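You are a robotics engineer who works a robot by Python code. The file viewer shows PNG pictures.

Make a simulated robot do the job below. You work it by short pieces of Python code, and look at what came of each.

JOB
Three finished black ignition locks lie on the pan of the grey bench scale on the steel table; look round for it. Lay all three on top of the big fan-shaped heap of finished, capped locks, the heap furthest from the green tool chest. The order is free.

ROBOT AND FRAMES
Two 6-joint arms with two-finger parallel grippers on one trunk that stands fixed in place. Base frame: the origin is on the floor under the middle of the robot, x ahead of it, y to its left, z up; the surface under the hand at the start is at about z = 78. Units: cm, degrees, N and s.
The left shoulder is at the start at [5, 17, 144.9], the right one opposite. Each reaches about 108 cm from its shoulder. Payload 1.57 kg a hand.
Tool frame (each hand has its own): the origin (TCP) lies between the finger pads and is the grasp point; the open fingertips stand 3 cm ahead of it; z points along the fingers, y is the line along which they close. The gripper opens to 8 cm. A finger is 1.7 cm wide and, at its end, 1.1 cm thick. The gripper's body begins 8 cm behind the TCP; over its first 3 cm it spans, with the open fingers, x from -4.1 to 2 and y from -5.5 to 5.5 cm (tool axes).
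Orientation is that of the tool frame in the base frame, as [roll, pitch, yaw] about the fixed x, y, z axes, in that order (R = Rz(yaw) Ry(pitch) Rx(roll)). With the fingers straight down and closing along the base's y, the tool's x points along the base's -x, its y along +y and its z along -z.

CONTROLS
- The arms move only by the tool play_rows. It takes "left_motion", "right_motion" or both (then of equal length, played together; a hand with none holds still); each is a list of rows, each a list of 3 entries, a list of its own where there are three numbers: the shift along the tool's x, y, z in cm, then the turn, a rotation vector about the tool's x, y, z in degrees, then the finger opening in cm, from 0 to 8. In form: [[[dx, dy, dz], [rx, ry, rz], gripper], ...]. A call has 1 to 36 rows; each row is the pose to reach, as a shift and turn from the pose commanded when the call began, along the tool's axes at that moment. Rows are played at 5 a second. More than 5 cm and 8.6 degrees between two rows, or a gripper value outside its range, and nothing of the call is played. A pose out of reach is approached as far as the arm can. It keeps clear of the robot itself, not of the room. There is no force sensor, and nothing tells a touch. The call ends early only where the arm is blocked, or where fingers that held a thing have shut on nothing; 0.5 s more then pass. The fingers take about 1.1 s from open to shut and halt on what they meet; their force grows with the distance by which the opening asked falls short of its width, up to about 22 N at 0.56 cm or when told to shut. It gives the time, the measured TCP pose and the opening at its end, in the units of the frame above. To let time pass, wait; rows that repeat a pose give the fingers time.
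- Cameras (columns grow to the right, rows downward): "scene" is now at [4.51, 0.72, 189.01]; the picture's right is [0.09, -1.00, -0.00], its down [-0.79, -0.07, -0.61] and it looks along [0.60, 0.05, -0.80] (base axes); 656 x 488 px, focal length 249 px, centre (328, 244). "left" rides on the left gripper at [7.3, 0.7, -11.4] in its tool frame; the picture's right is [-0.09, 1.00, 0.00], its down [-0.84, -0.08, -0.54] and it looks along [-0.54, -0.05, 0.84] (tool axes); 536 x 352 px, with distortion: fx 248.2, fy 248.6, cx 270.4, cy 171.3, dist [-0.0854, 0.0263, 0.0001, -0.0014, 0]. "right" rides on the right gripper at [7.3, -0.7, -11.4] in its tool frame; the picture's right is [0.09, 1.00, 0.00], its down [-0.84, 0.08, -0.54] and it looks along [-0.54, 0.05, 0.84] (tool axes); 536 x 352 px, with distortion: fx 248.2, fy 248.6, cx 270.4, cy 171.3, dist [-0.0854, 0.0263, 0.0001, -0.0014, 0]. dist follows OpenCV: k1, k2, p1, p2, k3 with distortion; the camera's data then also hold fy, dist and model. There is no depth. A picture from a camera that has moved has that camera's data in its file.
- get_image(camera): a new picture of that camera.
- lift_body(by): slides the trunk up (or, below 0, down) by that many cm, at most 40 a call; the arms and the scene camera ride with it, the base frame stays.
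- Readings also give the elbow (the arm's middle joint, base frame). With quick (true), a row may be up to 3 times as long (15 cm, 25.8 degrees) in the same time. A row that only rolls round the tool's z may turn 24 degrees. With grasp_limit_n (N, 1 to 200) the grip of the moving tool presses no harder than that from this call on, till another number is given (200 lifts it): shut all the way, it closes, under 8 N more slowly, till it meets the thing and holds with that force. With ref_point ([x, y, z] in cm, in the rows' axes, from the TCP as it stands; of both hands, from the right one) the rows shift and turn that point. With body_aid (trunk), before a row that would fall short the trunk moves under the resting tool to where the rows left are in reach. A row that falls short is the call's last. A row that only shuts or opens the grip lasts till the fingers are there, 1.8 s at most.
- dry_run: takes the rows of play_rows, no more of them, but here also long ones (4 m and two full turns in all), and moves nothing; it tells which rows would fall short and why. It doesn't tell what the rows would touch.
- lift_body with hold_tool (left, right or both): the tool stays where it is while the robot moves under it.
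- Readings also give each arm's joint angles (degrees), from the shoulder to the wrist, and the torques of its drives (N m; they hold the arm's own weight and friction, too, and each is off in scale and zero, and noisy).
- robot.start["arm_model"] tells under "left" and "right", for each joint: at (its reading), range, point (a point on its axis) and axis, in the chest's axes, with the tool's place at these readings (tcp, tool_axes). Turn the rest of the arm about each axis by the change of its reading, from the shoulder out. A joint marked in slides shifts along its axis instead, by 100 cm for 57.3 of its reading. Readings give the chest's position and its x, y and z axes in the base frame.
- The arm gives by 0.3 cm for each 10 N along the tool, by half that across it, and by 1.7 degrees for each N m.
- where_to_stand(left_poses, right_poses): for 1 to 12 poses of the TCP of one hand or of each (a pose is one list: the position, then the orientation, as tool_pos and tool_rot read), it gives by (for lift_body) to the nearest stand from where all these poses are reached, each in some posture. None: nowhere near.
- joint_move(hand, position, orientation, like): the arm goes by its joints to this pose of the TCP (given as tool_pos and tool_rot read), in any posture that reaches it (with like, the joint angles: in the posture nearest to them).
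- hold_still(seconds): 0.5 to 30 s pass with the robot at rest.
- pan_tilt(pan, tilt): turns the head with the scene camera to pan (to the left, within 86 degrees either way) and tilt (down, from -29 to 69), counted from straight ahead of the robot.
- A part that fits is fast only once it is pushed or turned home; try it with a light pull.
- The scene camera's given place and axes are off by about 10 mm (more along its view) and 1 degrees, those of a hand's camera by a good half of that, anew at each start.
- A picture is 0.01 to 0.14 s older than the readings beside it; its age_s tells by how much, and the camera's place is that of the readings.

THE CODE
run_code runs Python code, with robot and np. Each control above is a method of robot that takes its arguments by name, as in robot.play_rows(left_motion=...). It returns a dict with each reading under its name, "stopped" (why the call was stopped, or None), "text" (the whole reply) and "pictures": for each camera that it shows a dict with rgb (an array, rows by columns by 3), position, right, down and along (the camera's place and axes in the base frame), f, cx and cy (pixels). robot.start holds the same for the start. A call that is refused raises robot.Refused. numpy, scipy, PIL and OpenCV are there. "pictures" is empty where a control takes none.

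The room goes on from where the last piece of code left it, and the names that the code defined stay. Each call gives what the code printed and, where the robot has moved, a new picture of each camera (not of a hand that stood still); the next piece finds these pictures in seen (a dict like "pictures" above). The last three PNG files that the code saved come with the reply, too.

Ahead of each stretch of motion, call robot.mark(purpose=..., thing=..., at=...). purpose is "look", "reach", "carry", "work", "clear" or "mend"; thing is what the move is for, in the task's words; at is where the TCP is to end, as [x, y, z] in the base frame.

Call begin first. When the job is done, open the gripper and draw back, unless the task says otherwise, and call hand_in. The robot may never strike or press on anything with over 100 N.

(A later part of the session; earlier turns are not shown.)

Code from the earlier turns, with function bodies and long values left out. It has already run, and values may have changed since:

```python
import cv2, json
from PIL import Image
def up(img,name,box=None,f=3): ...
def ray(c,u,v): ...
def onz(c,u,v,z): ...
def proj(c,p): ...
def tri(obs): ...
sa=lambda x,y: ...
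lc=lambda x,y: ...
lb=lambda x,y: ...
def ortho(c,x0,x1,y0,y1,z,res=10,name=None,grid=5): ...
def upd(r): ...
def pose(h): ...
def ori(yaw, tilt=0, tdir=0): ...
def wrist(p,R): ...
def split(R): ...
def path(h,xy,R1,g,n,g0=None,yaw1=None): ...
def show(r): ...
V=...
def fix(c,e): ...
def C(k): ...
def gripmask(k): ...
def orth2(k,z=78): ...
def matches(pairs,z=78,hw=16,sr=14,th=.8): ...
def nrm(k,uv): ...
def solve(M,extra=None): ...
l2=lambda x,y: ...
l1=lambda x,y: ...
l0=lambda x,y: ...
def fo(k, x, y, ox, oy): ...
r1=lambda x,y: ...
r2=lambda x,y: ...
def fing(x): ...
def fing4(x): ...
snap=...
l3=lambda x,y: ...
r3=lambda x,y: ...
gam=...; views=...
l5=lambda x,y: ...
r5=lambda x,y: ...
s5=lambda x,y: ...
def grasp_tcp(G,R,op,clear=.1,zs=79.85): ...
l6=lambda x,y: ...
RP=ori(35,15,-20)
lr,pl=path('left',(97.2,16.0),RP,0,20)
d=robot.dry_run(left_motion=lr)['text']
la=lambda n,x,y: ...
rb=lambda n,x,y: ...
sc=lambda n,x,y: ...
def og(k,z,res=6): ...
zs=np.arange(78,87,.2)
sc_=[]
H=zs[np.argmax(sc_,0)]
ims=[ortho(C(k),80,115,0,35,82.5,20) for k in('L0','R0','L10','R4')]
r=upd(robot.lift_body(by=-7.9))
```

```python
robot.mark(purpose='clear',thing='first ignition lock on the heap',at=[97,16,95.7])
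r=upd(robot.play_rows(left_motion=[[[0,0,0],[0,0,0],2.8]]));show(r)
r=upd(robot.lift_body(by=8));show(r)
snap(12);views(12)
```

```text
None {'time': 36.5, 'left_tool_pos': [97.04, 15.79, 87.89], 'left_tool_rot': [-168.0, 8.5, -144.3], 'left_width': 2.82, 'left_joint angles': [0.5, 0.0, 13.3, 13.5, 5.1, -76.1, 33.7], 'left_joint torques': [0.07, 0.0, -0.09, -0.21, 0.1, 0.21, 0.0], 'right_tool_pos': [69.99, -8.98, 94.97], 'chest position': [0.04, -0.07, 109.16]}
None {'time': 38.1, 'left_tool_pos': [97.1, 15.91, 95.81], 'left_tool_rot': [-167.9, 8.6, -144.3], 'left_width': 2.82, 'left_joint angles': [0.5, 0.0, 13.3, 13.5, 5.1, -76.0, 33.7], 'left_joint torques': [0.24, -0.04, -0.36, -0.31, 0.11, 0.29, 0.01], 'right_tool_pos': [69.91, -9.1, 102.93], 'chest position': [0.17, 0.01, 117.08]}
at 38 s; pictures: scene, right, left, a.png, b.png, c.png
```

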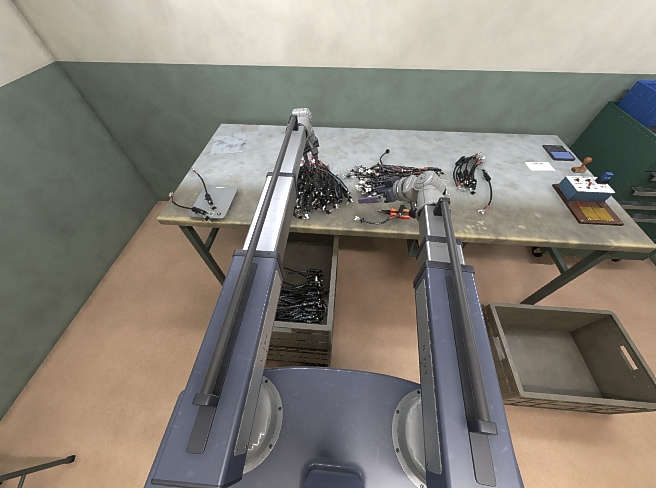

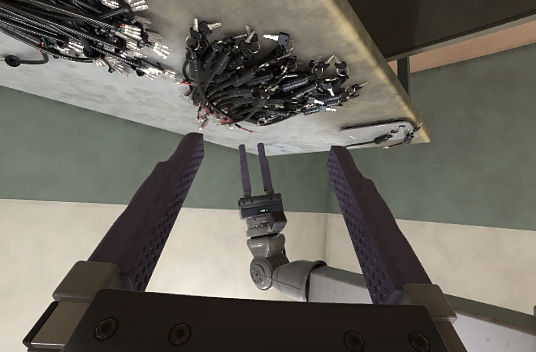

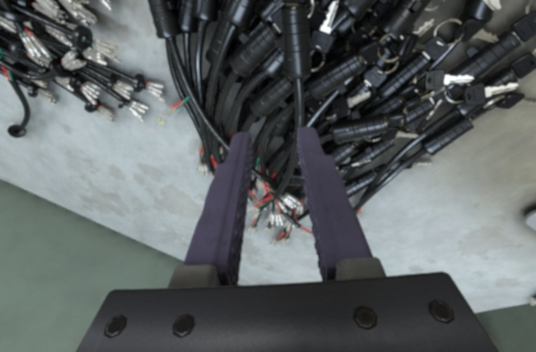

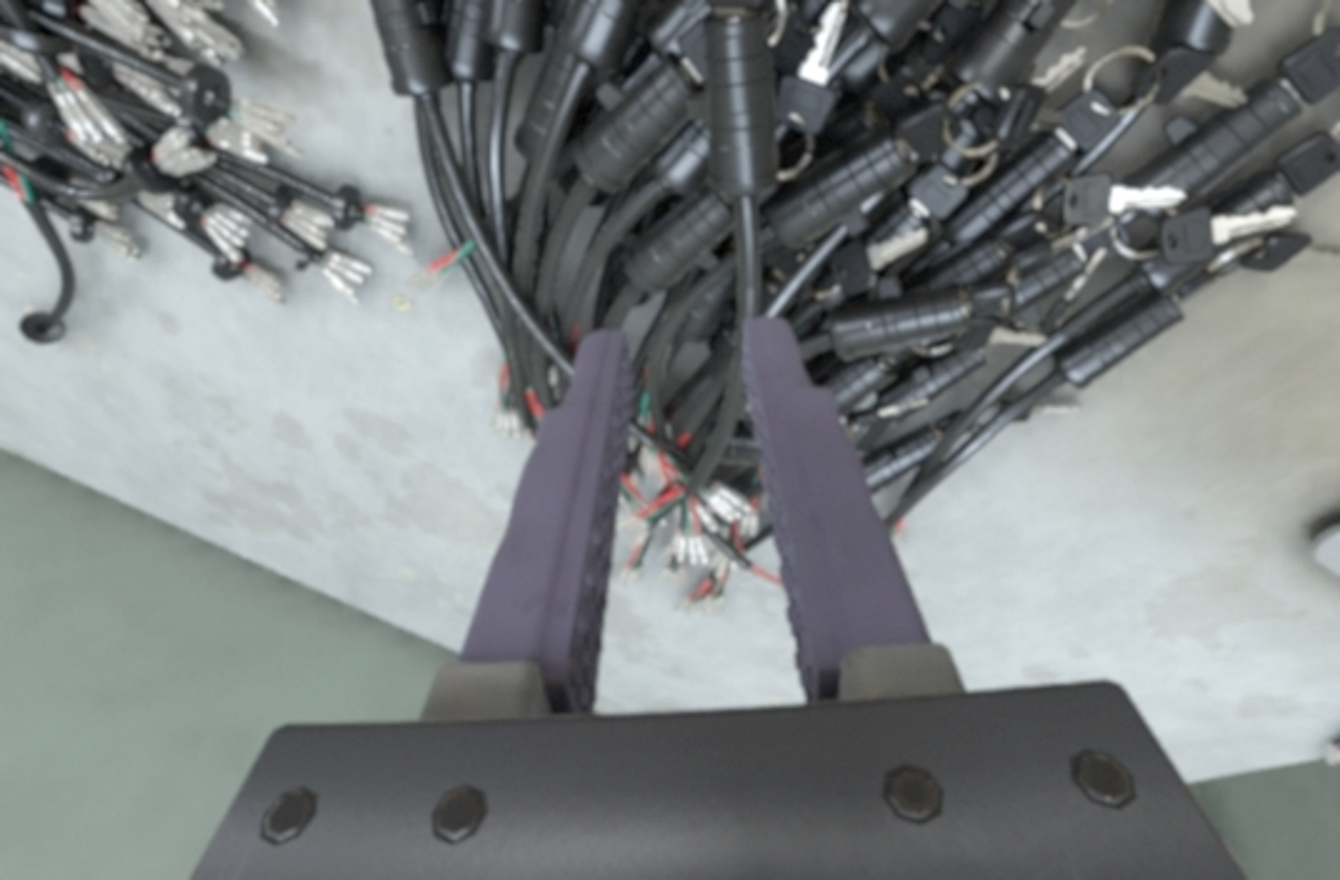

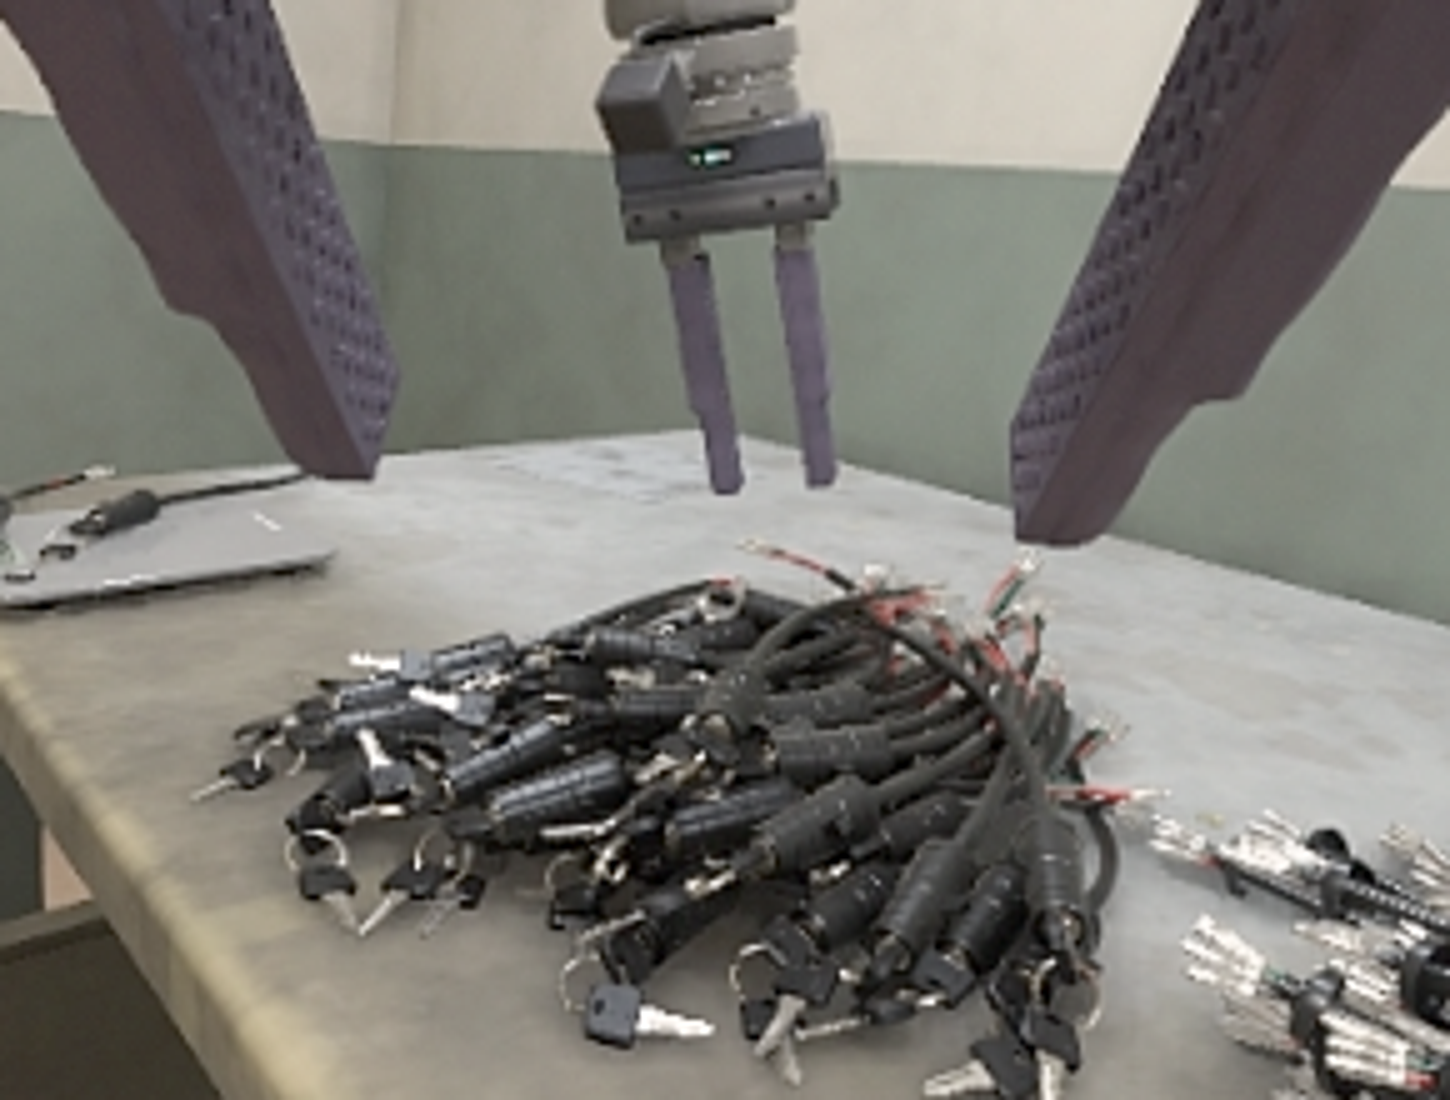

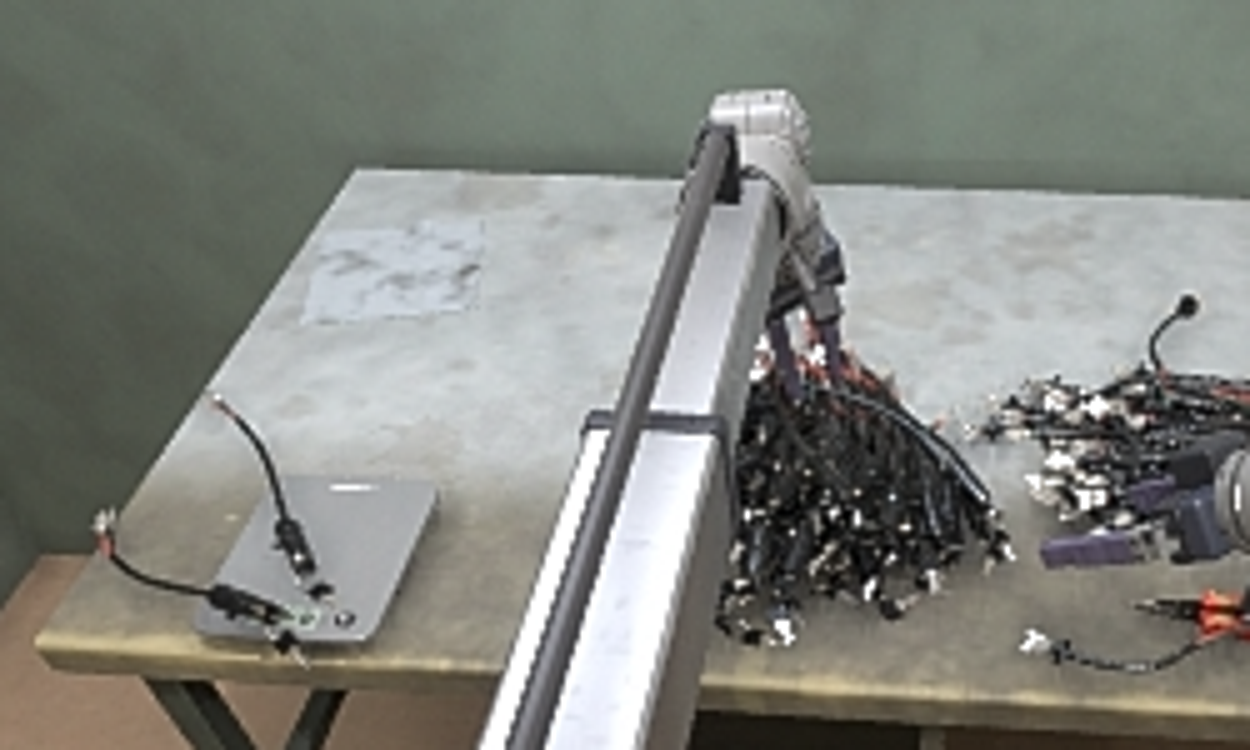

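```python
print('A on heap',tri([la(12,738,12),rb(12,715,728)]),tri([la(12,745,185),rb(12,738,680)]))
def grasp_tcp(G,R,op,clear=.1,zs=79.98):
    z=R.as_matrix()[:,2]
    low=min(R.apply([sx*.85,sy*(op/2+1.1),3])[2] for sx in(-1,1) for sy in(-1,1))
    tz=zs+clear-low; d=(G[2]-tz)/z[2]; print('axis',round(d,2),'ahead of TCP')
    return G-d*z,d
rearB=tri([l3(122,812),l0(635,515),l1(415,660)]);print(rearB)
cB=onz(*l3(10,752),81.0); print(cB,np.degrees(np.arctan2(*(cB-rearB[0])[1::-1])))
uv_=lambda a:np.array([np.cos(np.radians(a)),np.sin(np.radians(a)),0])
GB=rearB[0]+1.9*uv_(36); GB[2]=81.1
RB=ori(36,29.3,36)
TB,dB=grasp_tcp(GB,RB,2.8,.1);print(GB,TB)
lr,pl=path('left',TB,RB,2.8,16)
d=robot.dry_run(left_motion=lr)['text'];print(d)
if 'every row' in d:
    robot.mark(purpose='reach',thing='second ignition lock on the scale',at=TB.round(1).tolist())
    r=upd(robot.play_rows(left_motion=lr));show(r)
    snap(13)
    up(gam(V['L13']['rgb']),'a.png',(190,40,370,250),6)
```

```text
A on heap (array([92.3 , 12.39, 84.86]), [0.1, 0.1]) (array([96.45, 15.3 , 84.88]), [0.03, 0.03])
(array([89.21, 65.03, 81.17]), [0.11, 0.05, 0.09])
[91.26243145 66.09501046 81.        ] 27.424881760757128
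axis 2.31 ahead of TCP
[90.74713229 66.14679198 81.1       ] [89.83360294 65.48307405 83.1121829 ]
left end [89.83 65.48 97.89] wrist radius 86.95
every row is in reach
None {'time': 41.8, 'left_tool_pos': [89.77, 65.72, 97.93], 'left_tool_rot': [-180.0, 29.3, -143.8], 'left_width': 2.82, 'left_joint angles': [29.1, 0.0, 13.3, 13.5, -3.9, -60.9, 8.1], 'left_joint torques': [-0.33, 0.01, -0.12, -0.11, -0.16, 0.46, 0.05], 'right_tool_pos': [69.84, -8.93, 103.16], 'chest position': [0.06, 0.0, 117.15]}
at 42 s; pictures: scene, left, a.png
```

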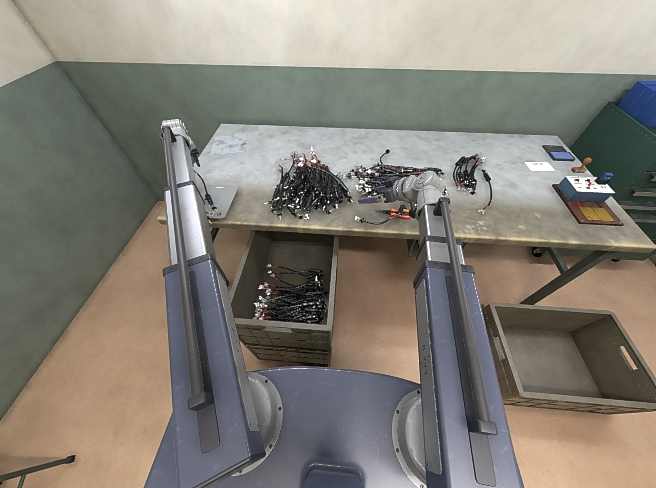

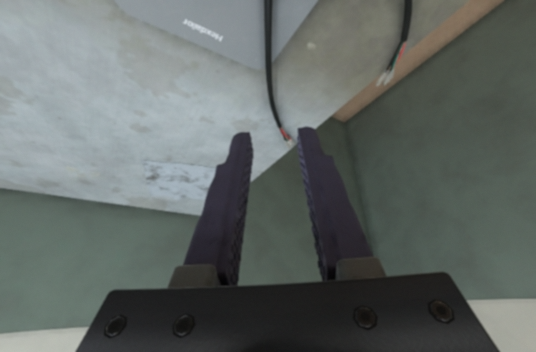

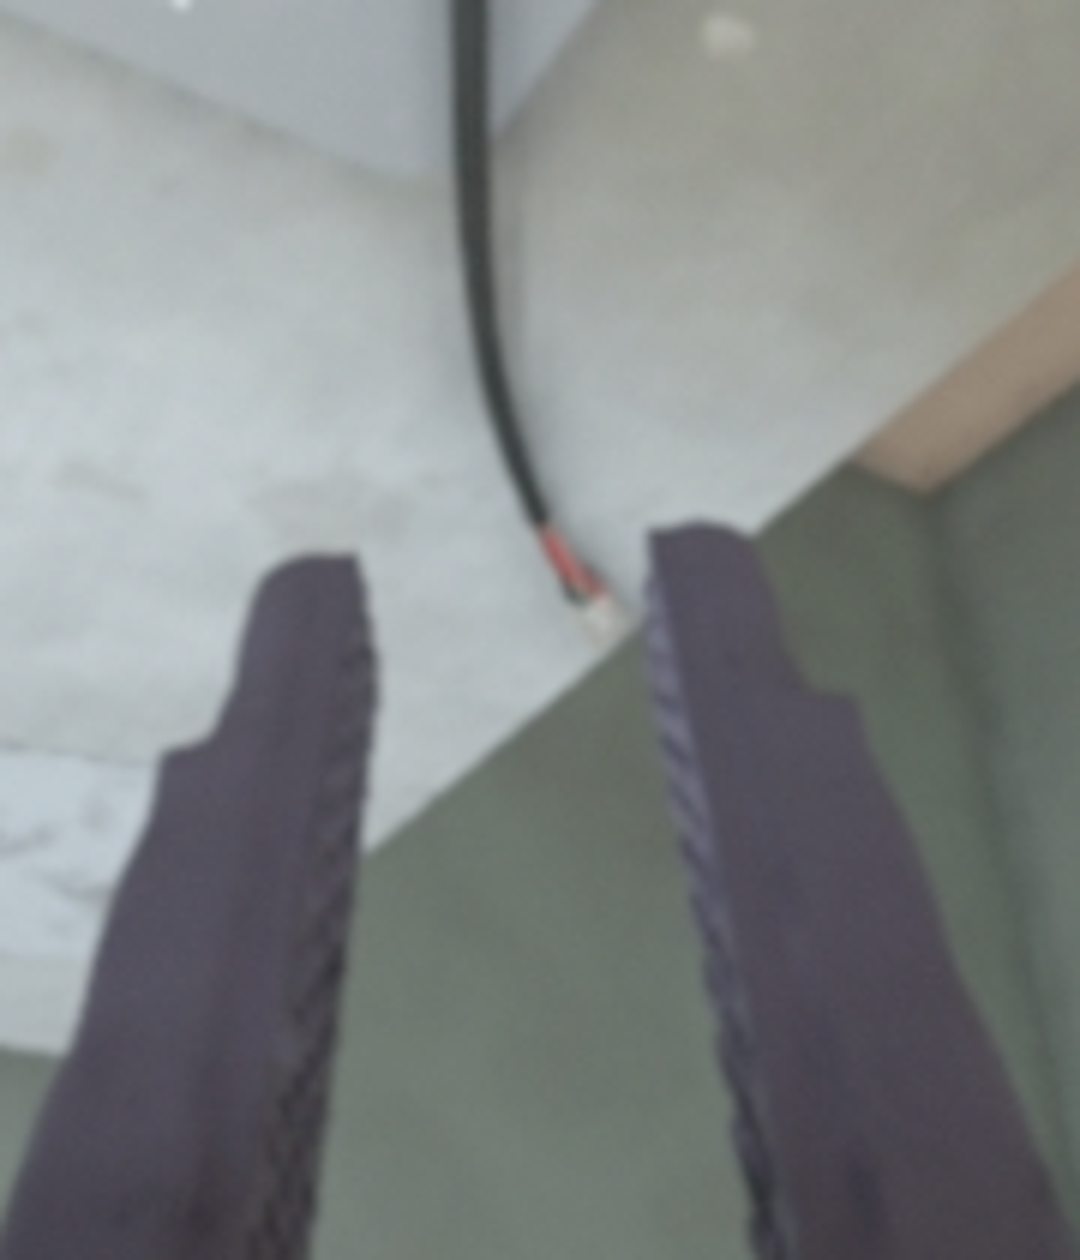

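```python
p,R=pose('left'); pf=p.copy(); pf[2]=TB[2]
q=onz(C('L13'),267.8,2,80.85); o=R.inv().apply(q-pf); print(q,o,R.inv().apply(rearB[0]-pf))
if abs(o[1])<.7:
    r=upd(robot.lift_body(by=float(TB[2]-p[2])));show(r)
    snap(14)
    up(gam(V['L14']['rgb']),'a.png',(190,10,370,220),6)
    up(gam(V['R14']['rgb'][::-1,::-1]),'b.png',(110,150,200,200),14)
```

```text
[89.94843214 66.1047775  80.85      ] [0.78332611 0.20511714 2.15445826] [ 1.69994024 -0.22606344  1.27313507]
None {'time': 44.0, 'left_tool_pos': [89.64, 65.63, 83.07], 'left_tool_rot': [180.0, 29.6, -143.7], 'left_width': 2.82, 'left_joint angles': [29.1, 0.0, 13.3, 13.5, -4.0, -60.6, 8.2], 'left_joint torques': [0.42, 0.01, 0.26, 0.29, -0.07, 0.36, 0.0], 'right_tool_pos': [69.97, -9.02, 88.25], 'chest position': [0.07, 0.02, 102.49]}
at 44 s; pictures: scene, right, left, a.png, b.png
```

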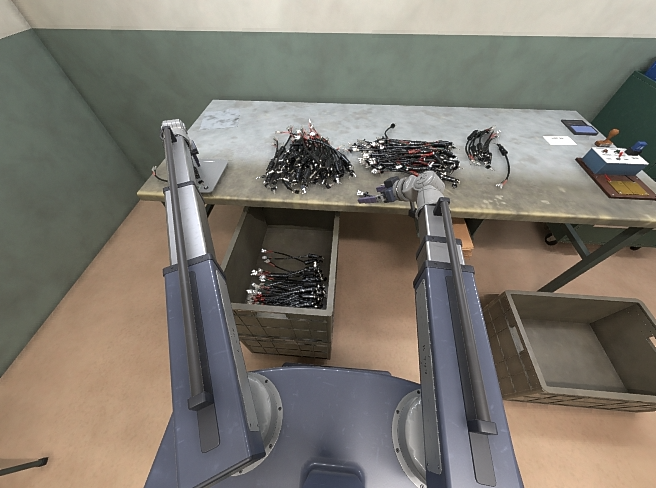

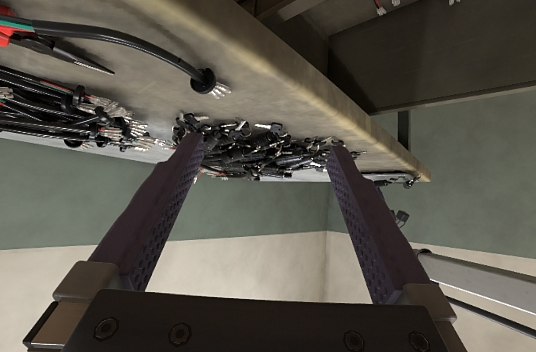

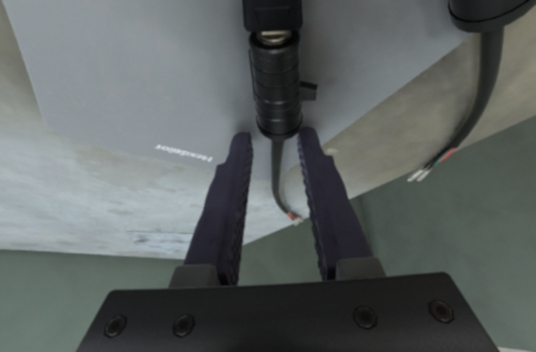

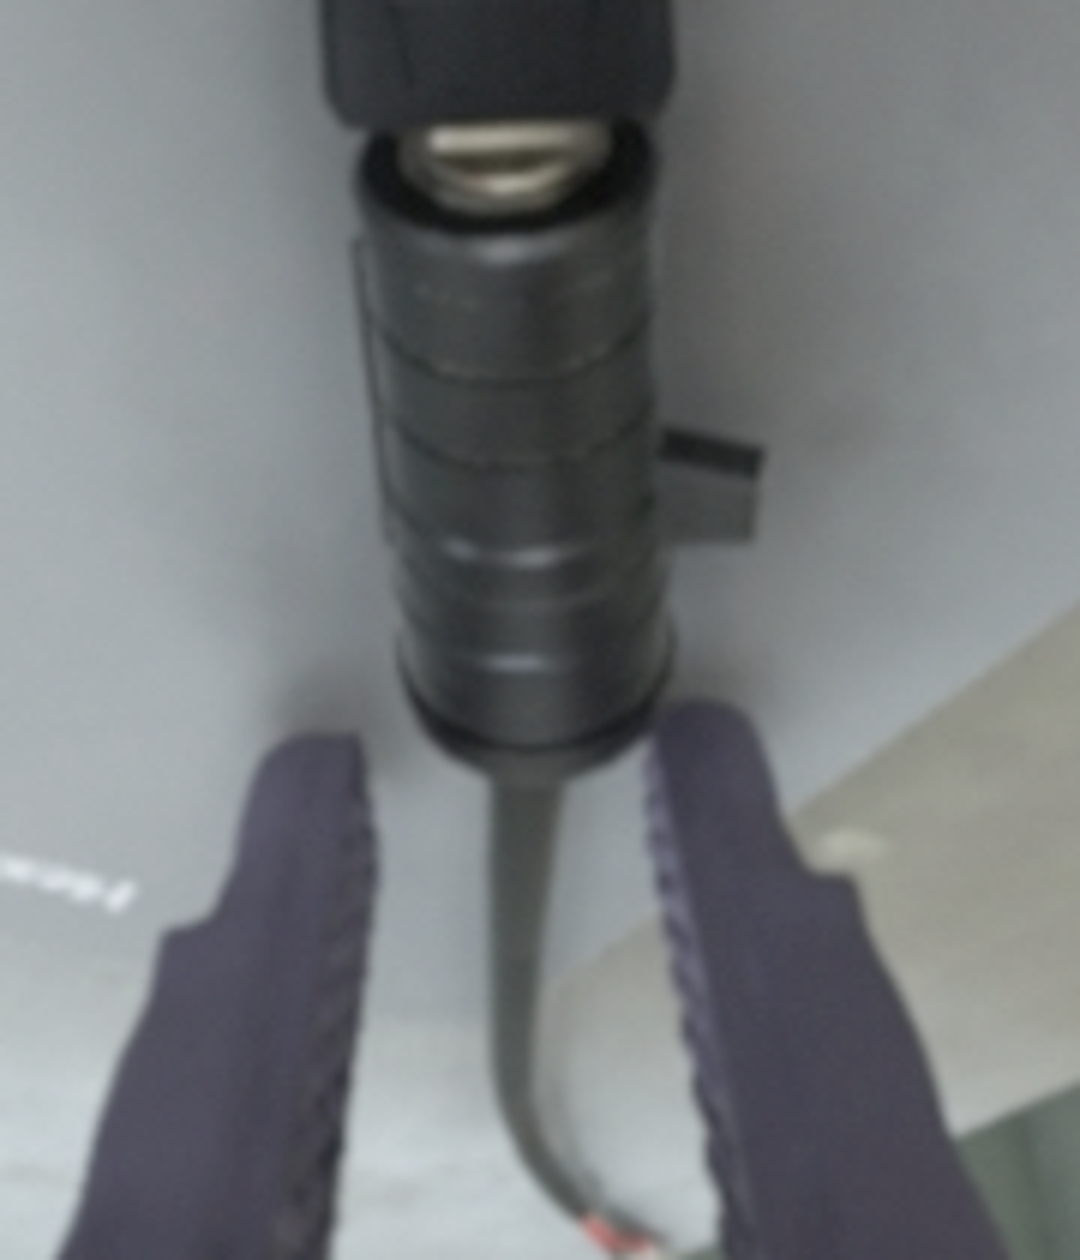

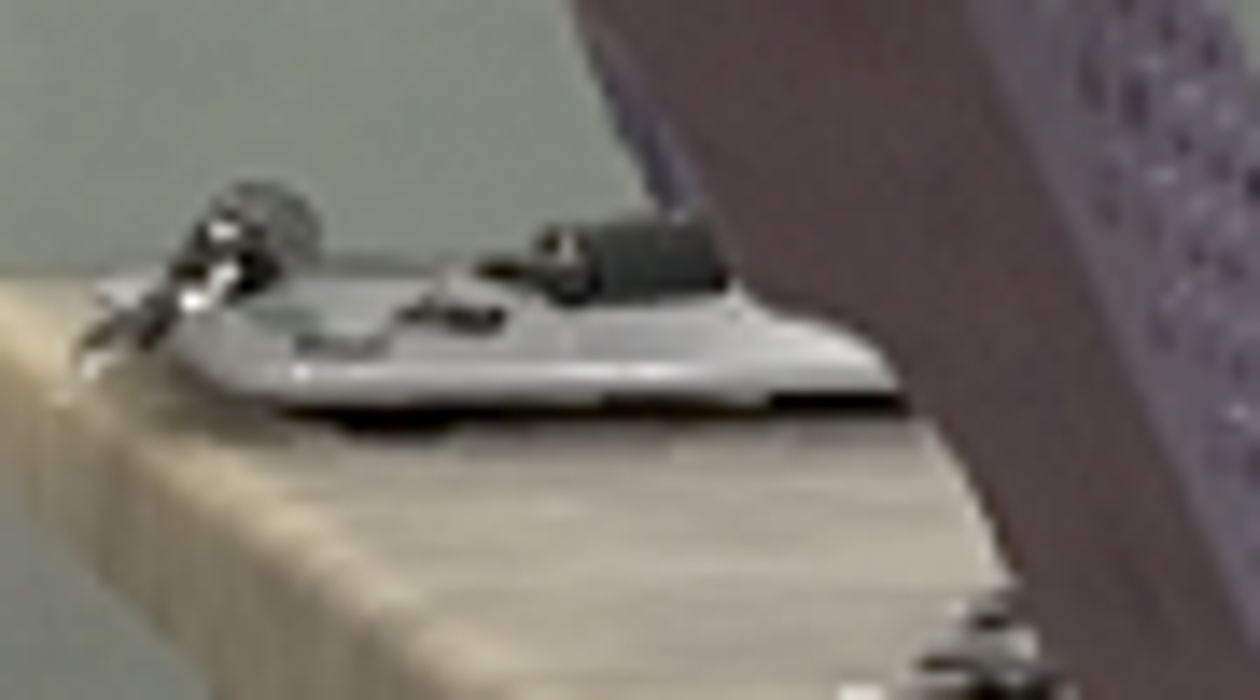

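```python
r=upd(robot.play_rows(left_motion=[[[0,0,0],[0,0,0],0]],grasp_limit_n=13));show(r)
snap(15)
up(gam(V['L15']['rgb']),'c.png',(190,10,370,220),5)
if .3<r['left_width']<1.0 and not r['stopped']:
    robot.mark(purpose='carry',thing='second ignition lock to the fan-shaped heap',at=[99.5,21.5,87.5])
    r=upd(robot.lift_body(by=13));show(r)
    snap(16)
    up(gam(V['L16']['rgb']),'a.png',(190,10,370,220),5)
    up(V['S16']['rgb'],'b.png',(150,90,400,240),5)
```

```text
None {'time': 45.9, 'left_tool_pos': [89.67, 65.58, 83.05], 'left_tool_rot': [-179.9, 29.5, -143.8], 'left_width': 0.68, 'left_joint angles': [29.0, 0.0, 13.3, 13.5, -4.0, -60.7, 8.2], 'left_joint torques': [0.49, 0.01, -0.35, -0.35, -0.04, 0.46, -0.03], 'right_tool_pos': [69.98, -9.02, 88.24], 'chest position': [0.07, 0.02, 102.49]}
None {'time': 47.7, 'left_tool_pos': [89.66, 65.55, 96.22], 'left_tool_rot': [180.0, 29.3, -143.7], 'left_width': 0.68, 'left_joint angles': [29.1, 0.0, 13.3, 13.5, -4.0, -60.8, 8.2], 'left_joint torques': [0.17, -0.07, -0.2, -0.22, -0.03, 0.48, -0.02], 'right_tool_pos': [69.94, -8.93, 101.24], 'chest position': [0.05, 0.14, 115.44]}
at 48 s; pictures: scene, right, left, c.png, a.png, b.png
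```

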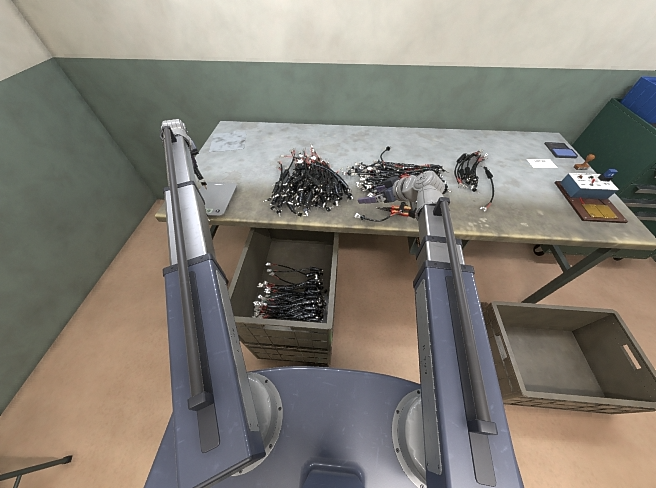

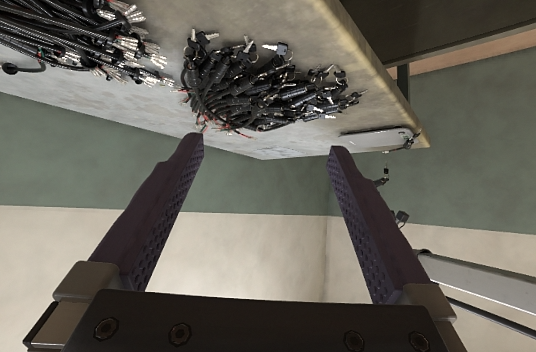

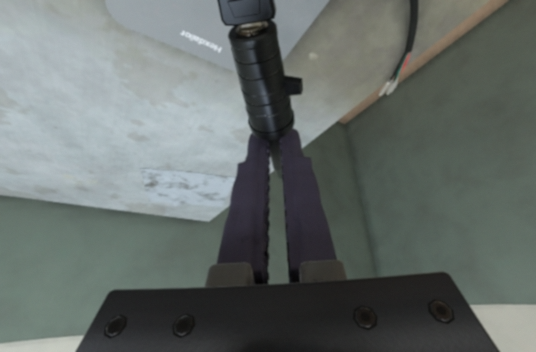

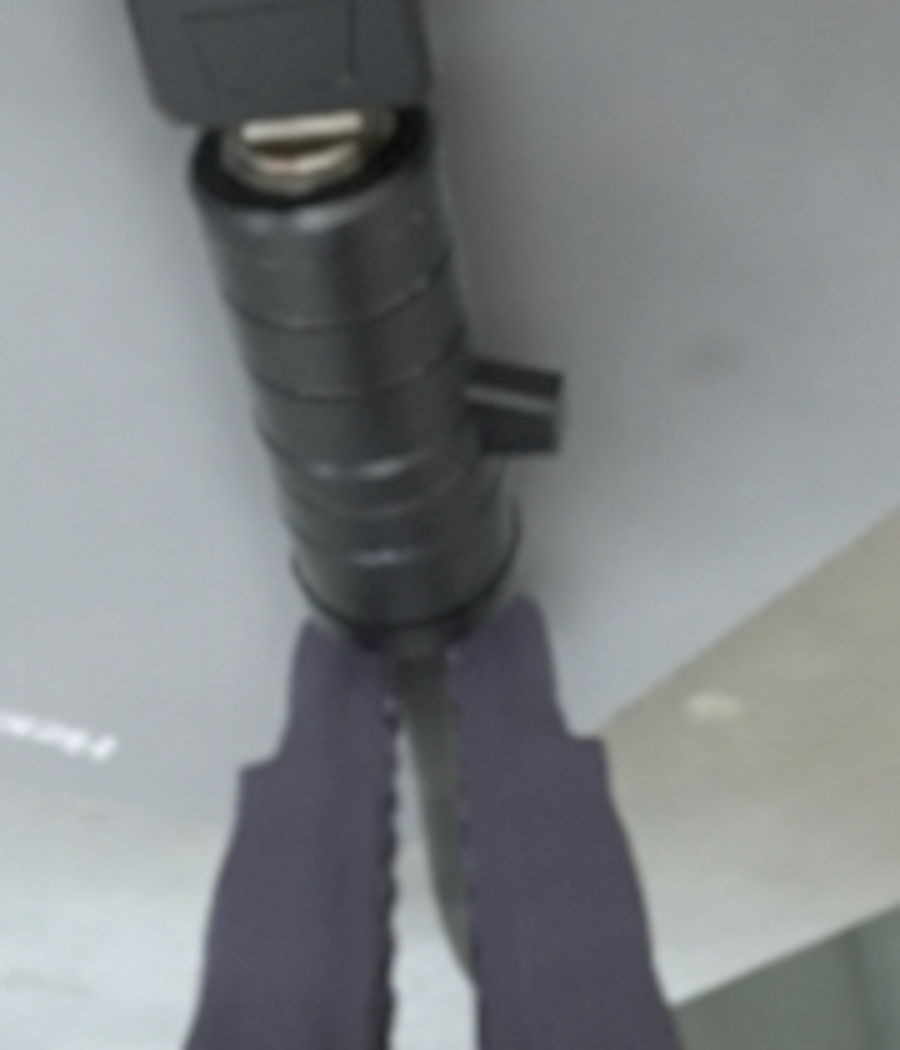

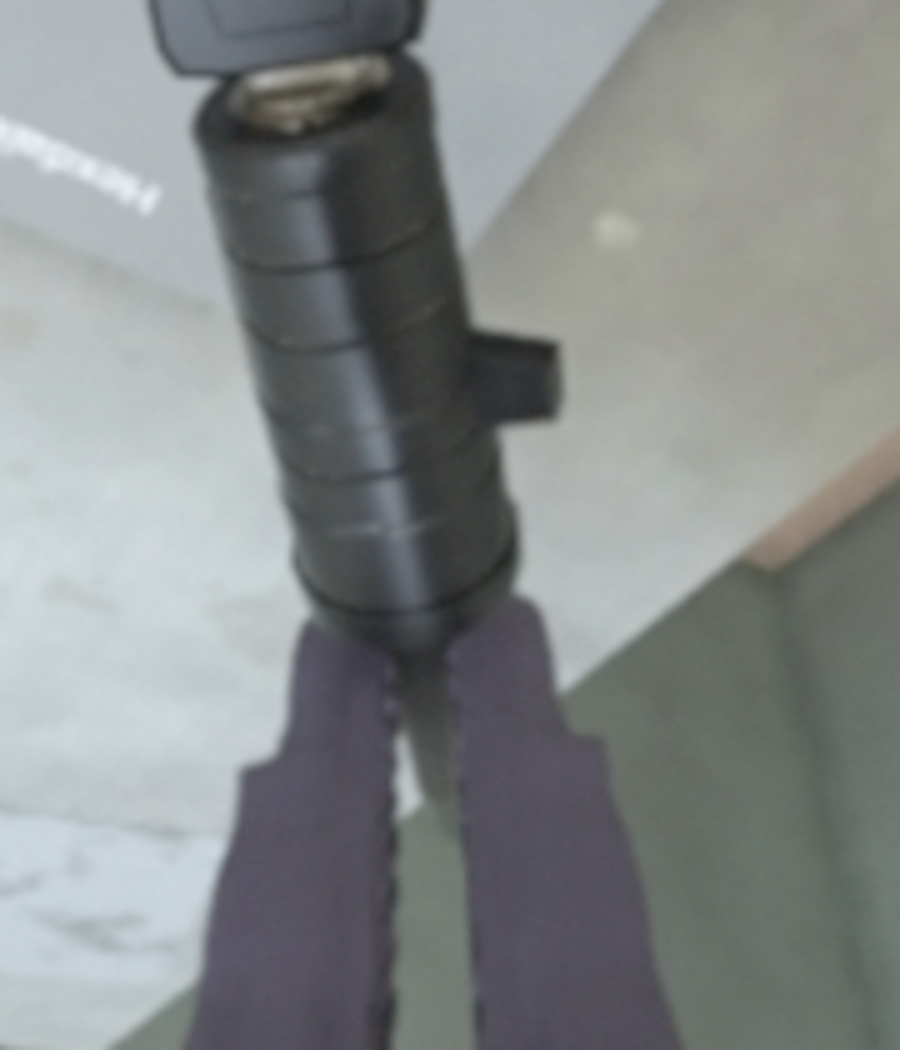

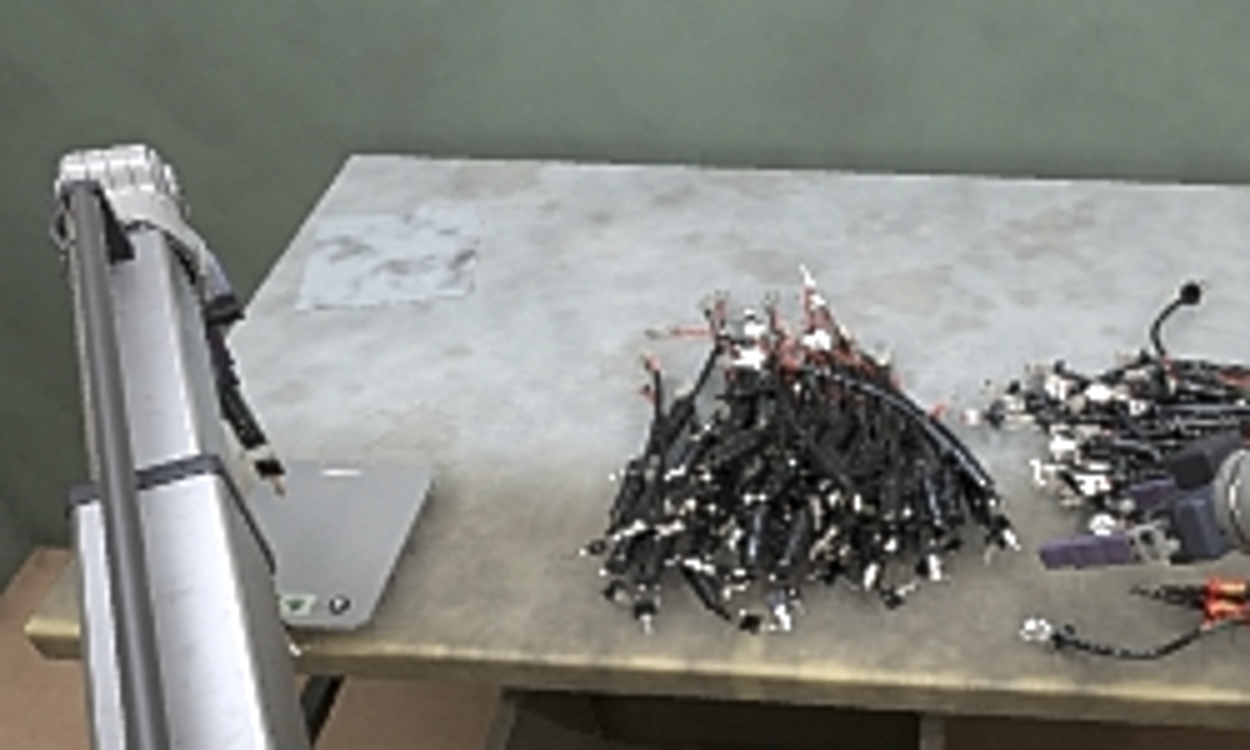

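```python
RP=ori(-15,22,-12)
lr,pl=path('left',(99.8,21.6),RP,0,22)
d=robot.dry_run(left_motion=lr)['text'];print(d)
if 'every row' in d:
    r=upd(robot.play_rows(left_motion=lr));show(r)
    snap(17);views(17)
```

```text
left end [99.8  21.6  95.01] wrist radius 86.89
every row is in reach
None {'time': 53.4, 'left_tool_pos': [99.7, 21.62, 94.88], 'left_tool_rot': [178.9, 21.9, 164.5], 'left_width': 0.68, 'left_joint angles': [4.2, 0.0, 13.3, 13.5, 6.6, -68.9, -20.7], 'left_joint torques': [0.15, -0.04, 0.14, 0.03, 0.22, 0.3, -0.05], 'right_tool_pos': [69.9, -8.97, 101.13], 'chest position': [0.17, 0.08, 115.33]}
at 54 s; pictures: scene, left, a.png, b.png, c.png
```

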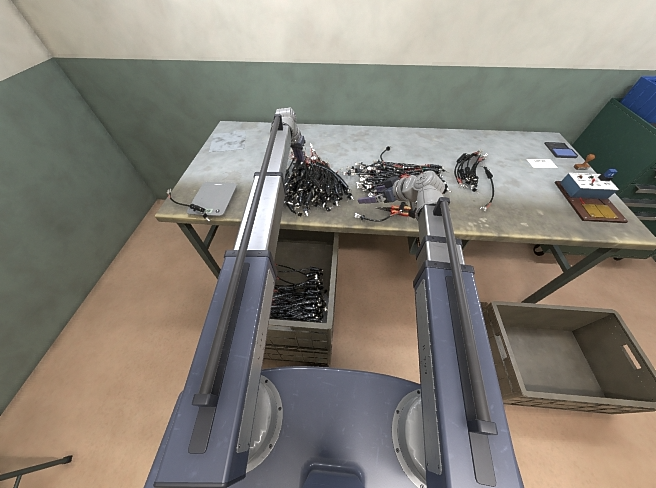

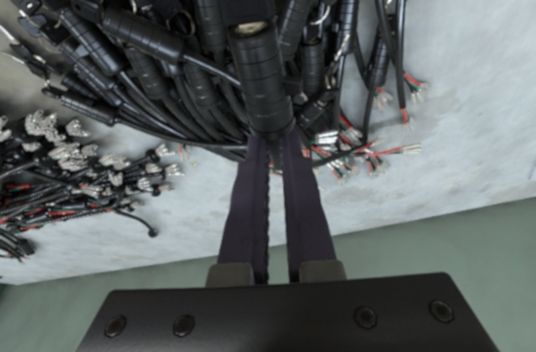

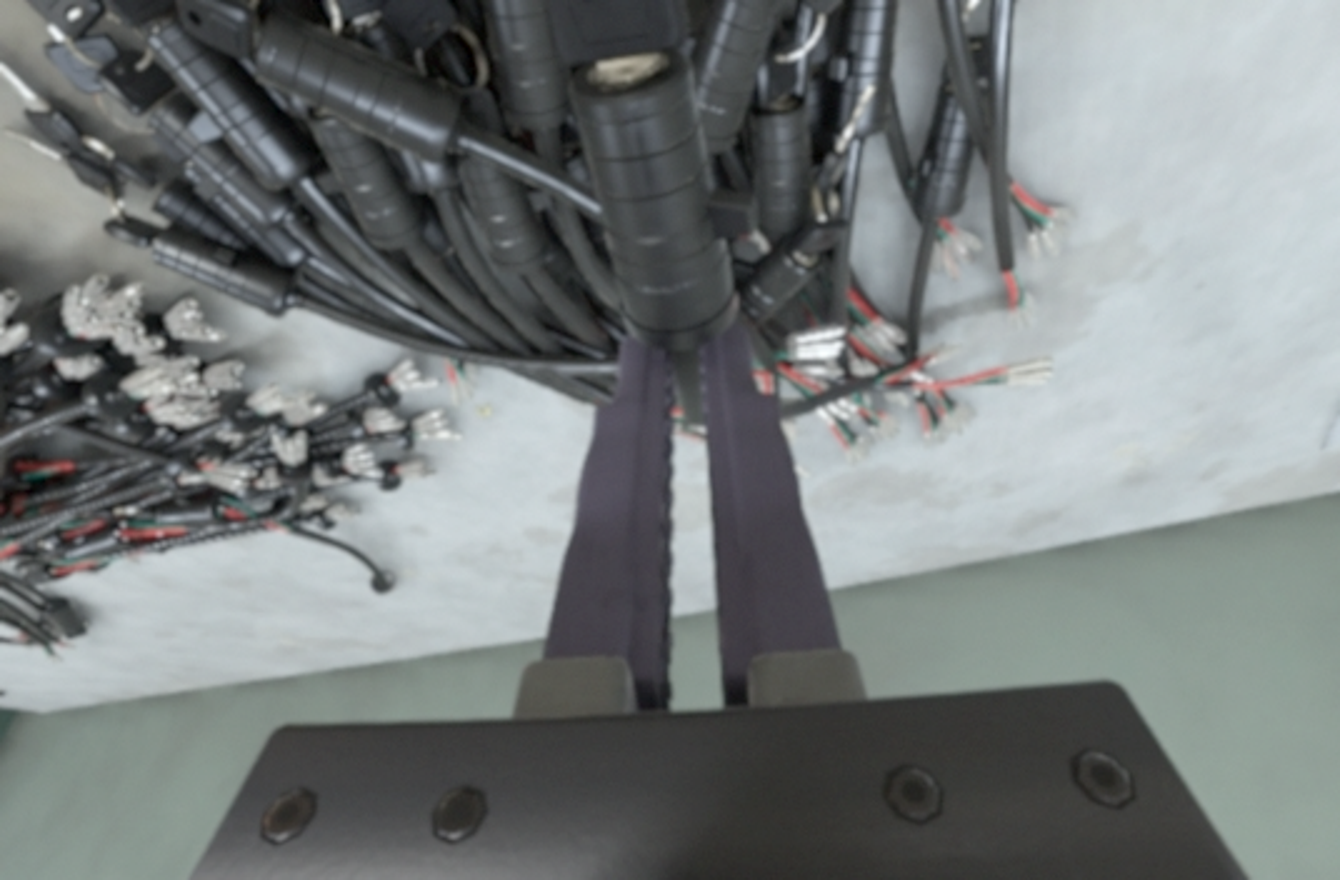

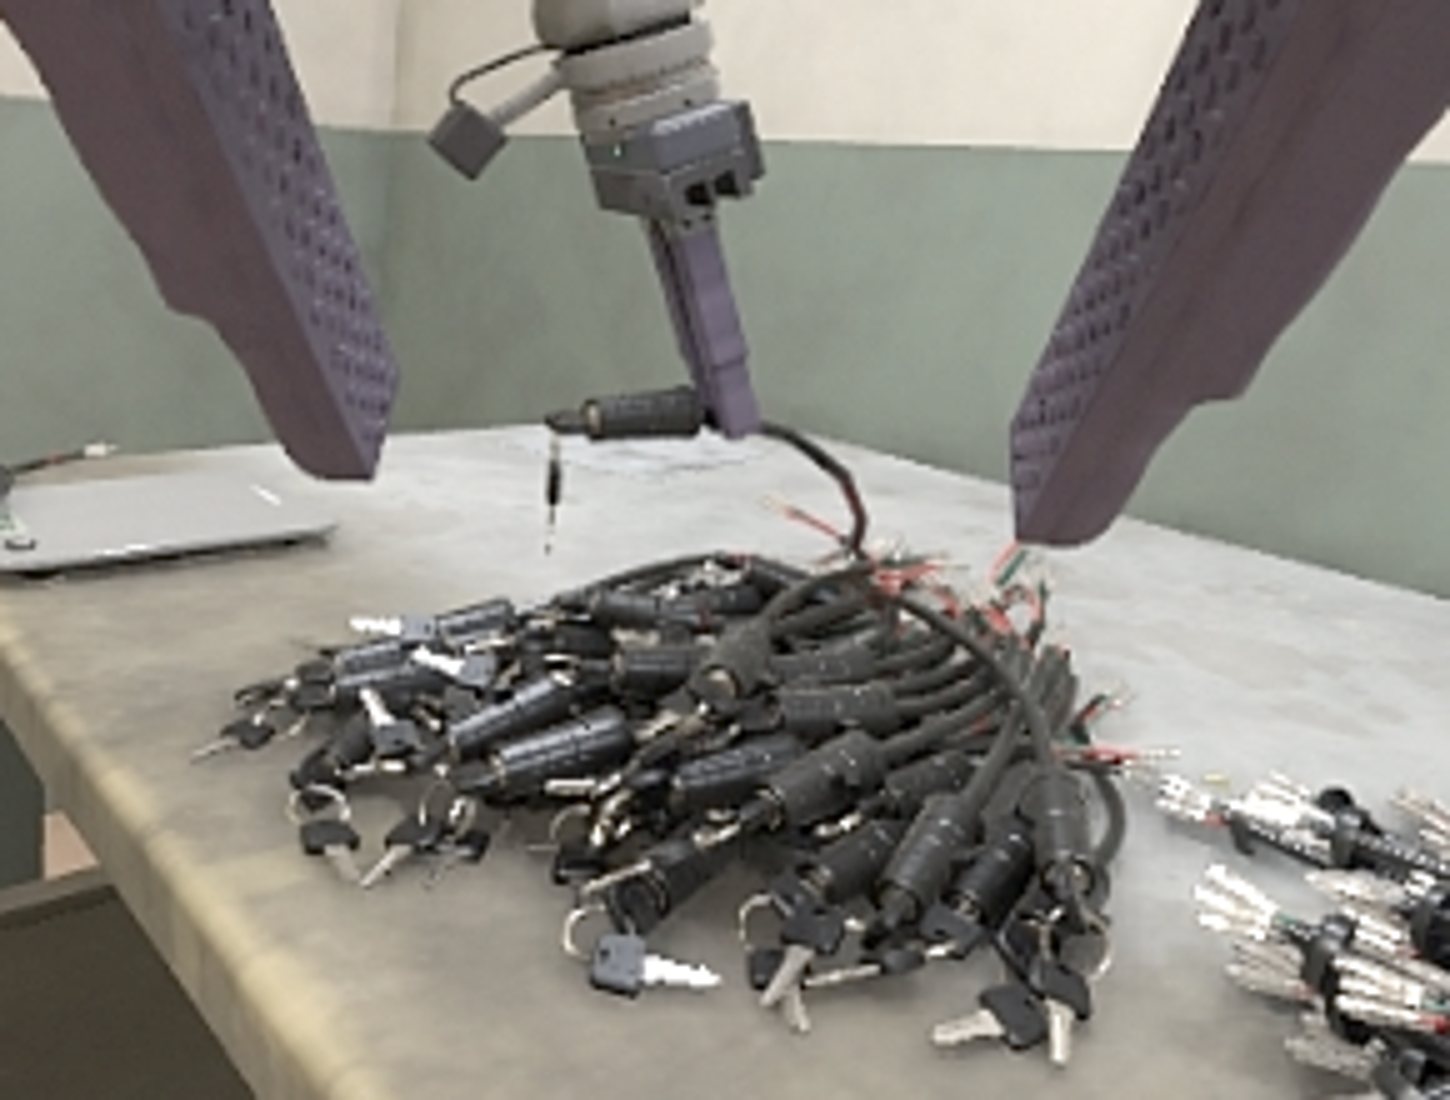

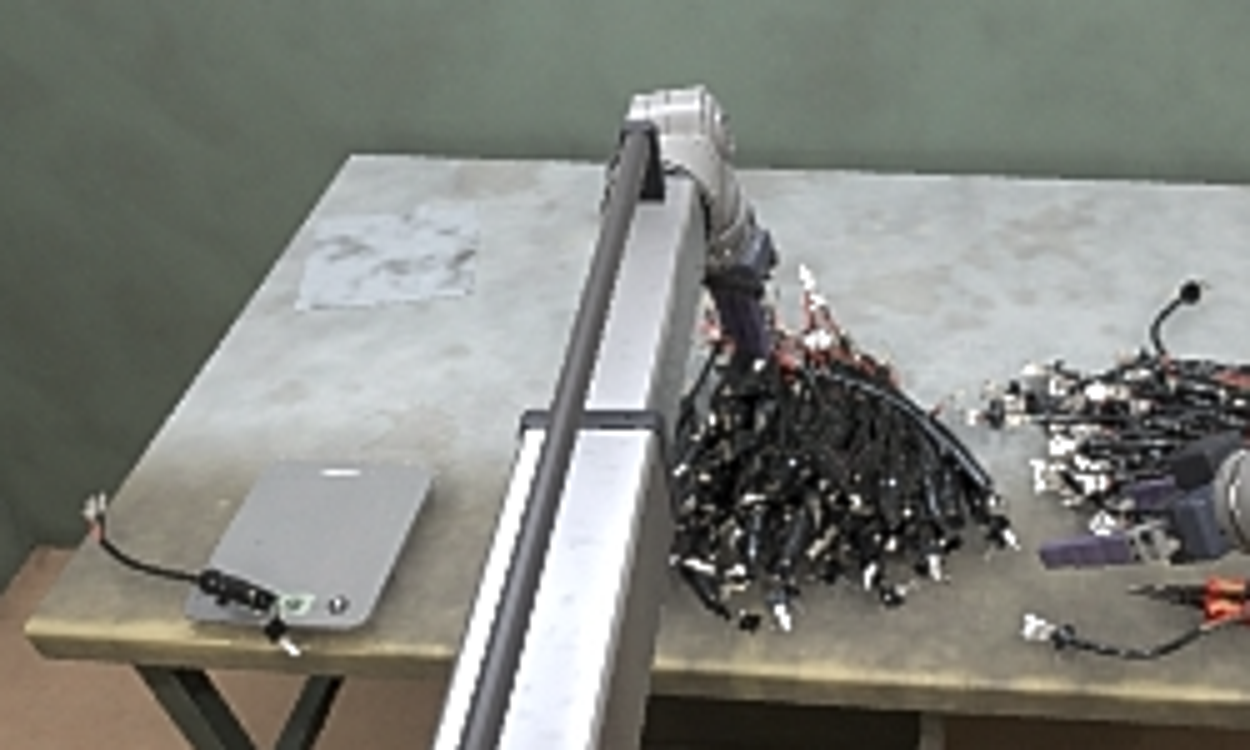

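```python
f=tri([la(17,627,68),rb(17,591,418)]);print(f,tri([la(17,679,300),rb(17,697,412)]))
dz=max(-7.3,84.95-f[0][2]);print(dz)
r=upd(robot.lift_body(by=float(dz)));show(r)
snap(18);views(18)
```

```text
(array([93.64, 22.96, 92.78]), [0.16, 0.16]) (array([98.8 , 21.91, 92.79]), [0.33, 0.33])
-7.3
None {'time': 55.0, 'left_tool_pos': [99.67, 21.43, 87.59], 'left_tool_rot': [178.7, 22.1, 164.5], 'left_width': 0.68, 'left_joint angles': [4.2, 0.0, 13.3, 13.5, 6.5, -68.7, -20.6], 'left_joint torques': [-0.21, -0.01, 0.36, 0.27, 0.1, 0.28, -0.01], 'right_tool_pos': [69.87, -8.99, 93.93], 'chest position': [0.04, 0.04, 108.09]}
at 56 s; pictures: scene, right, left, a.png, b.png, c.png
```

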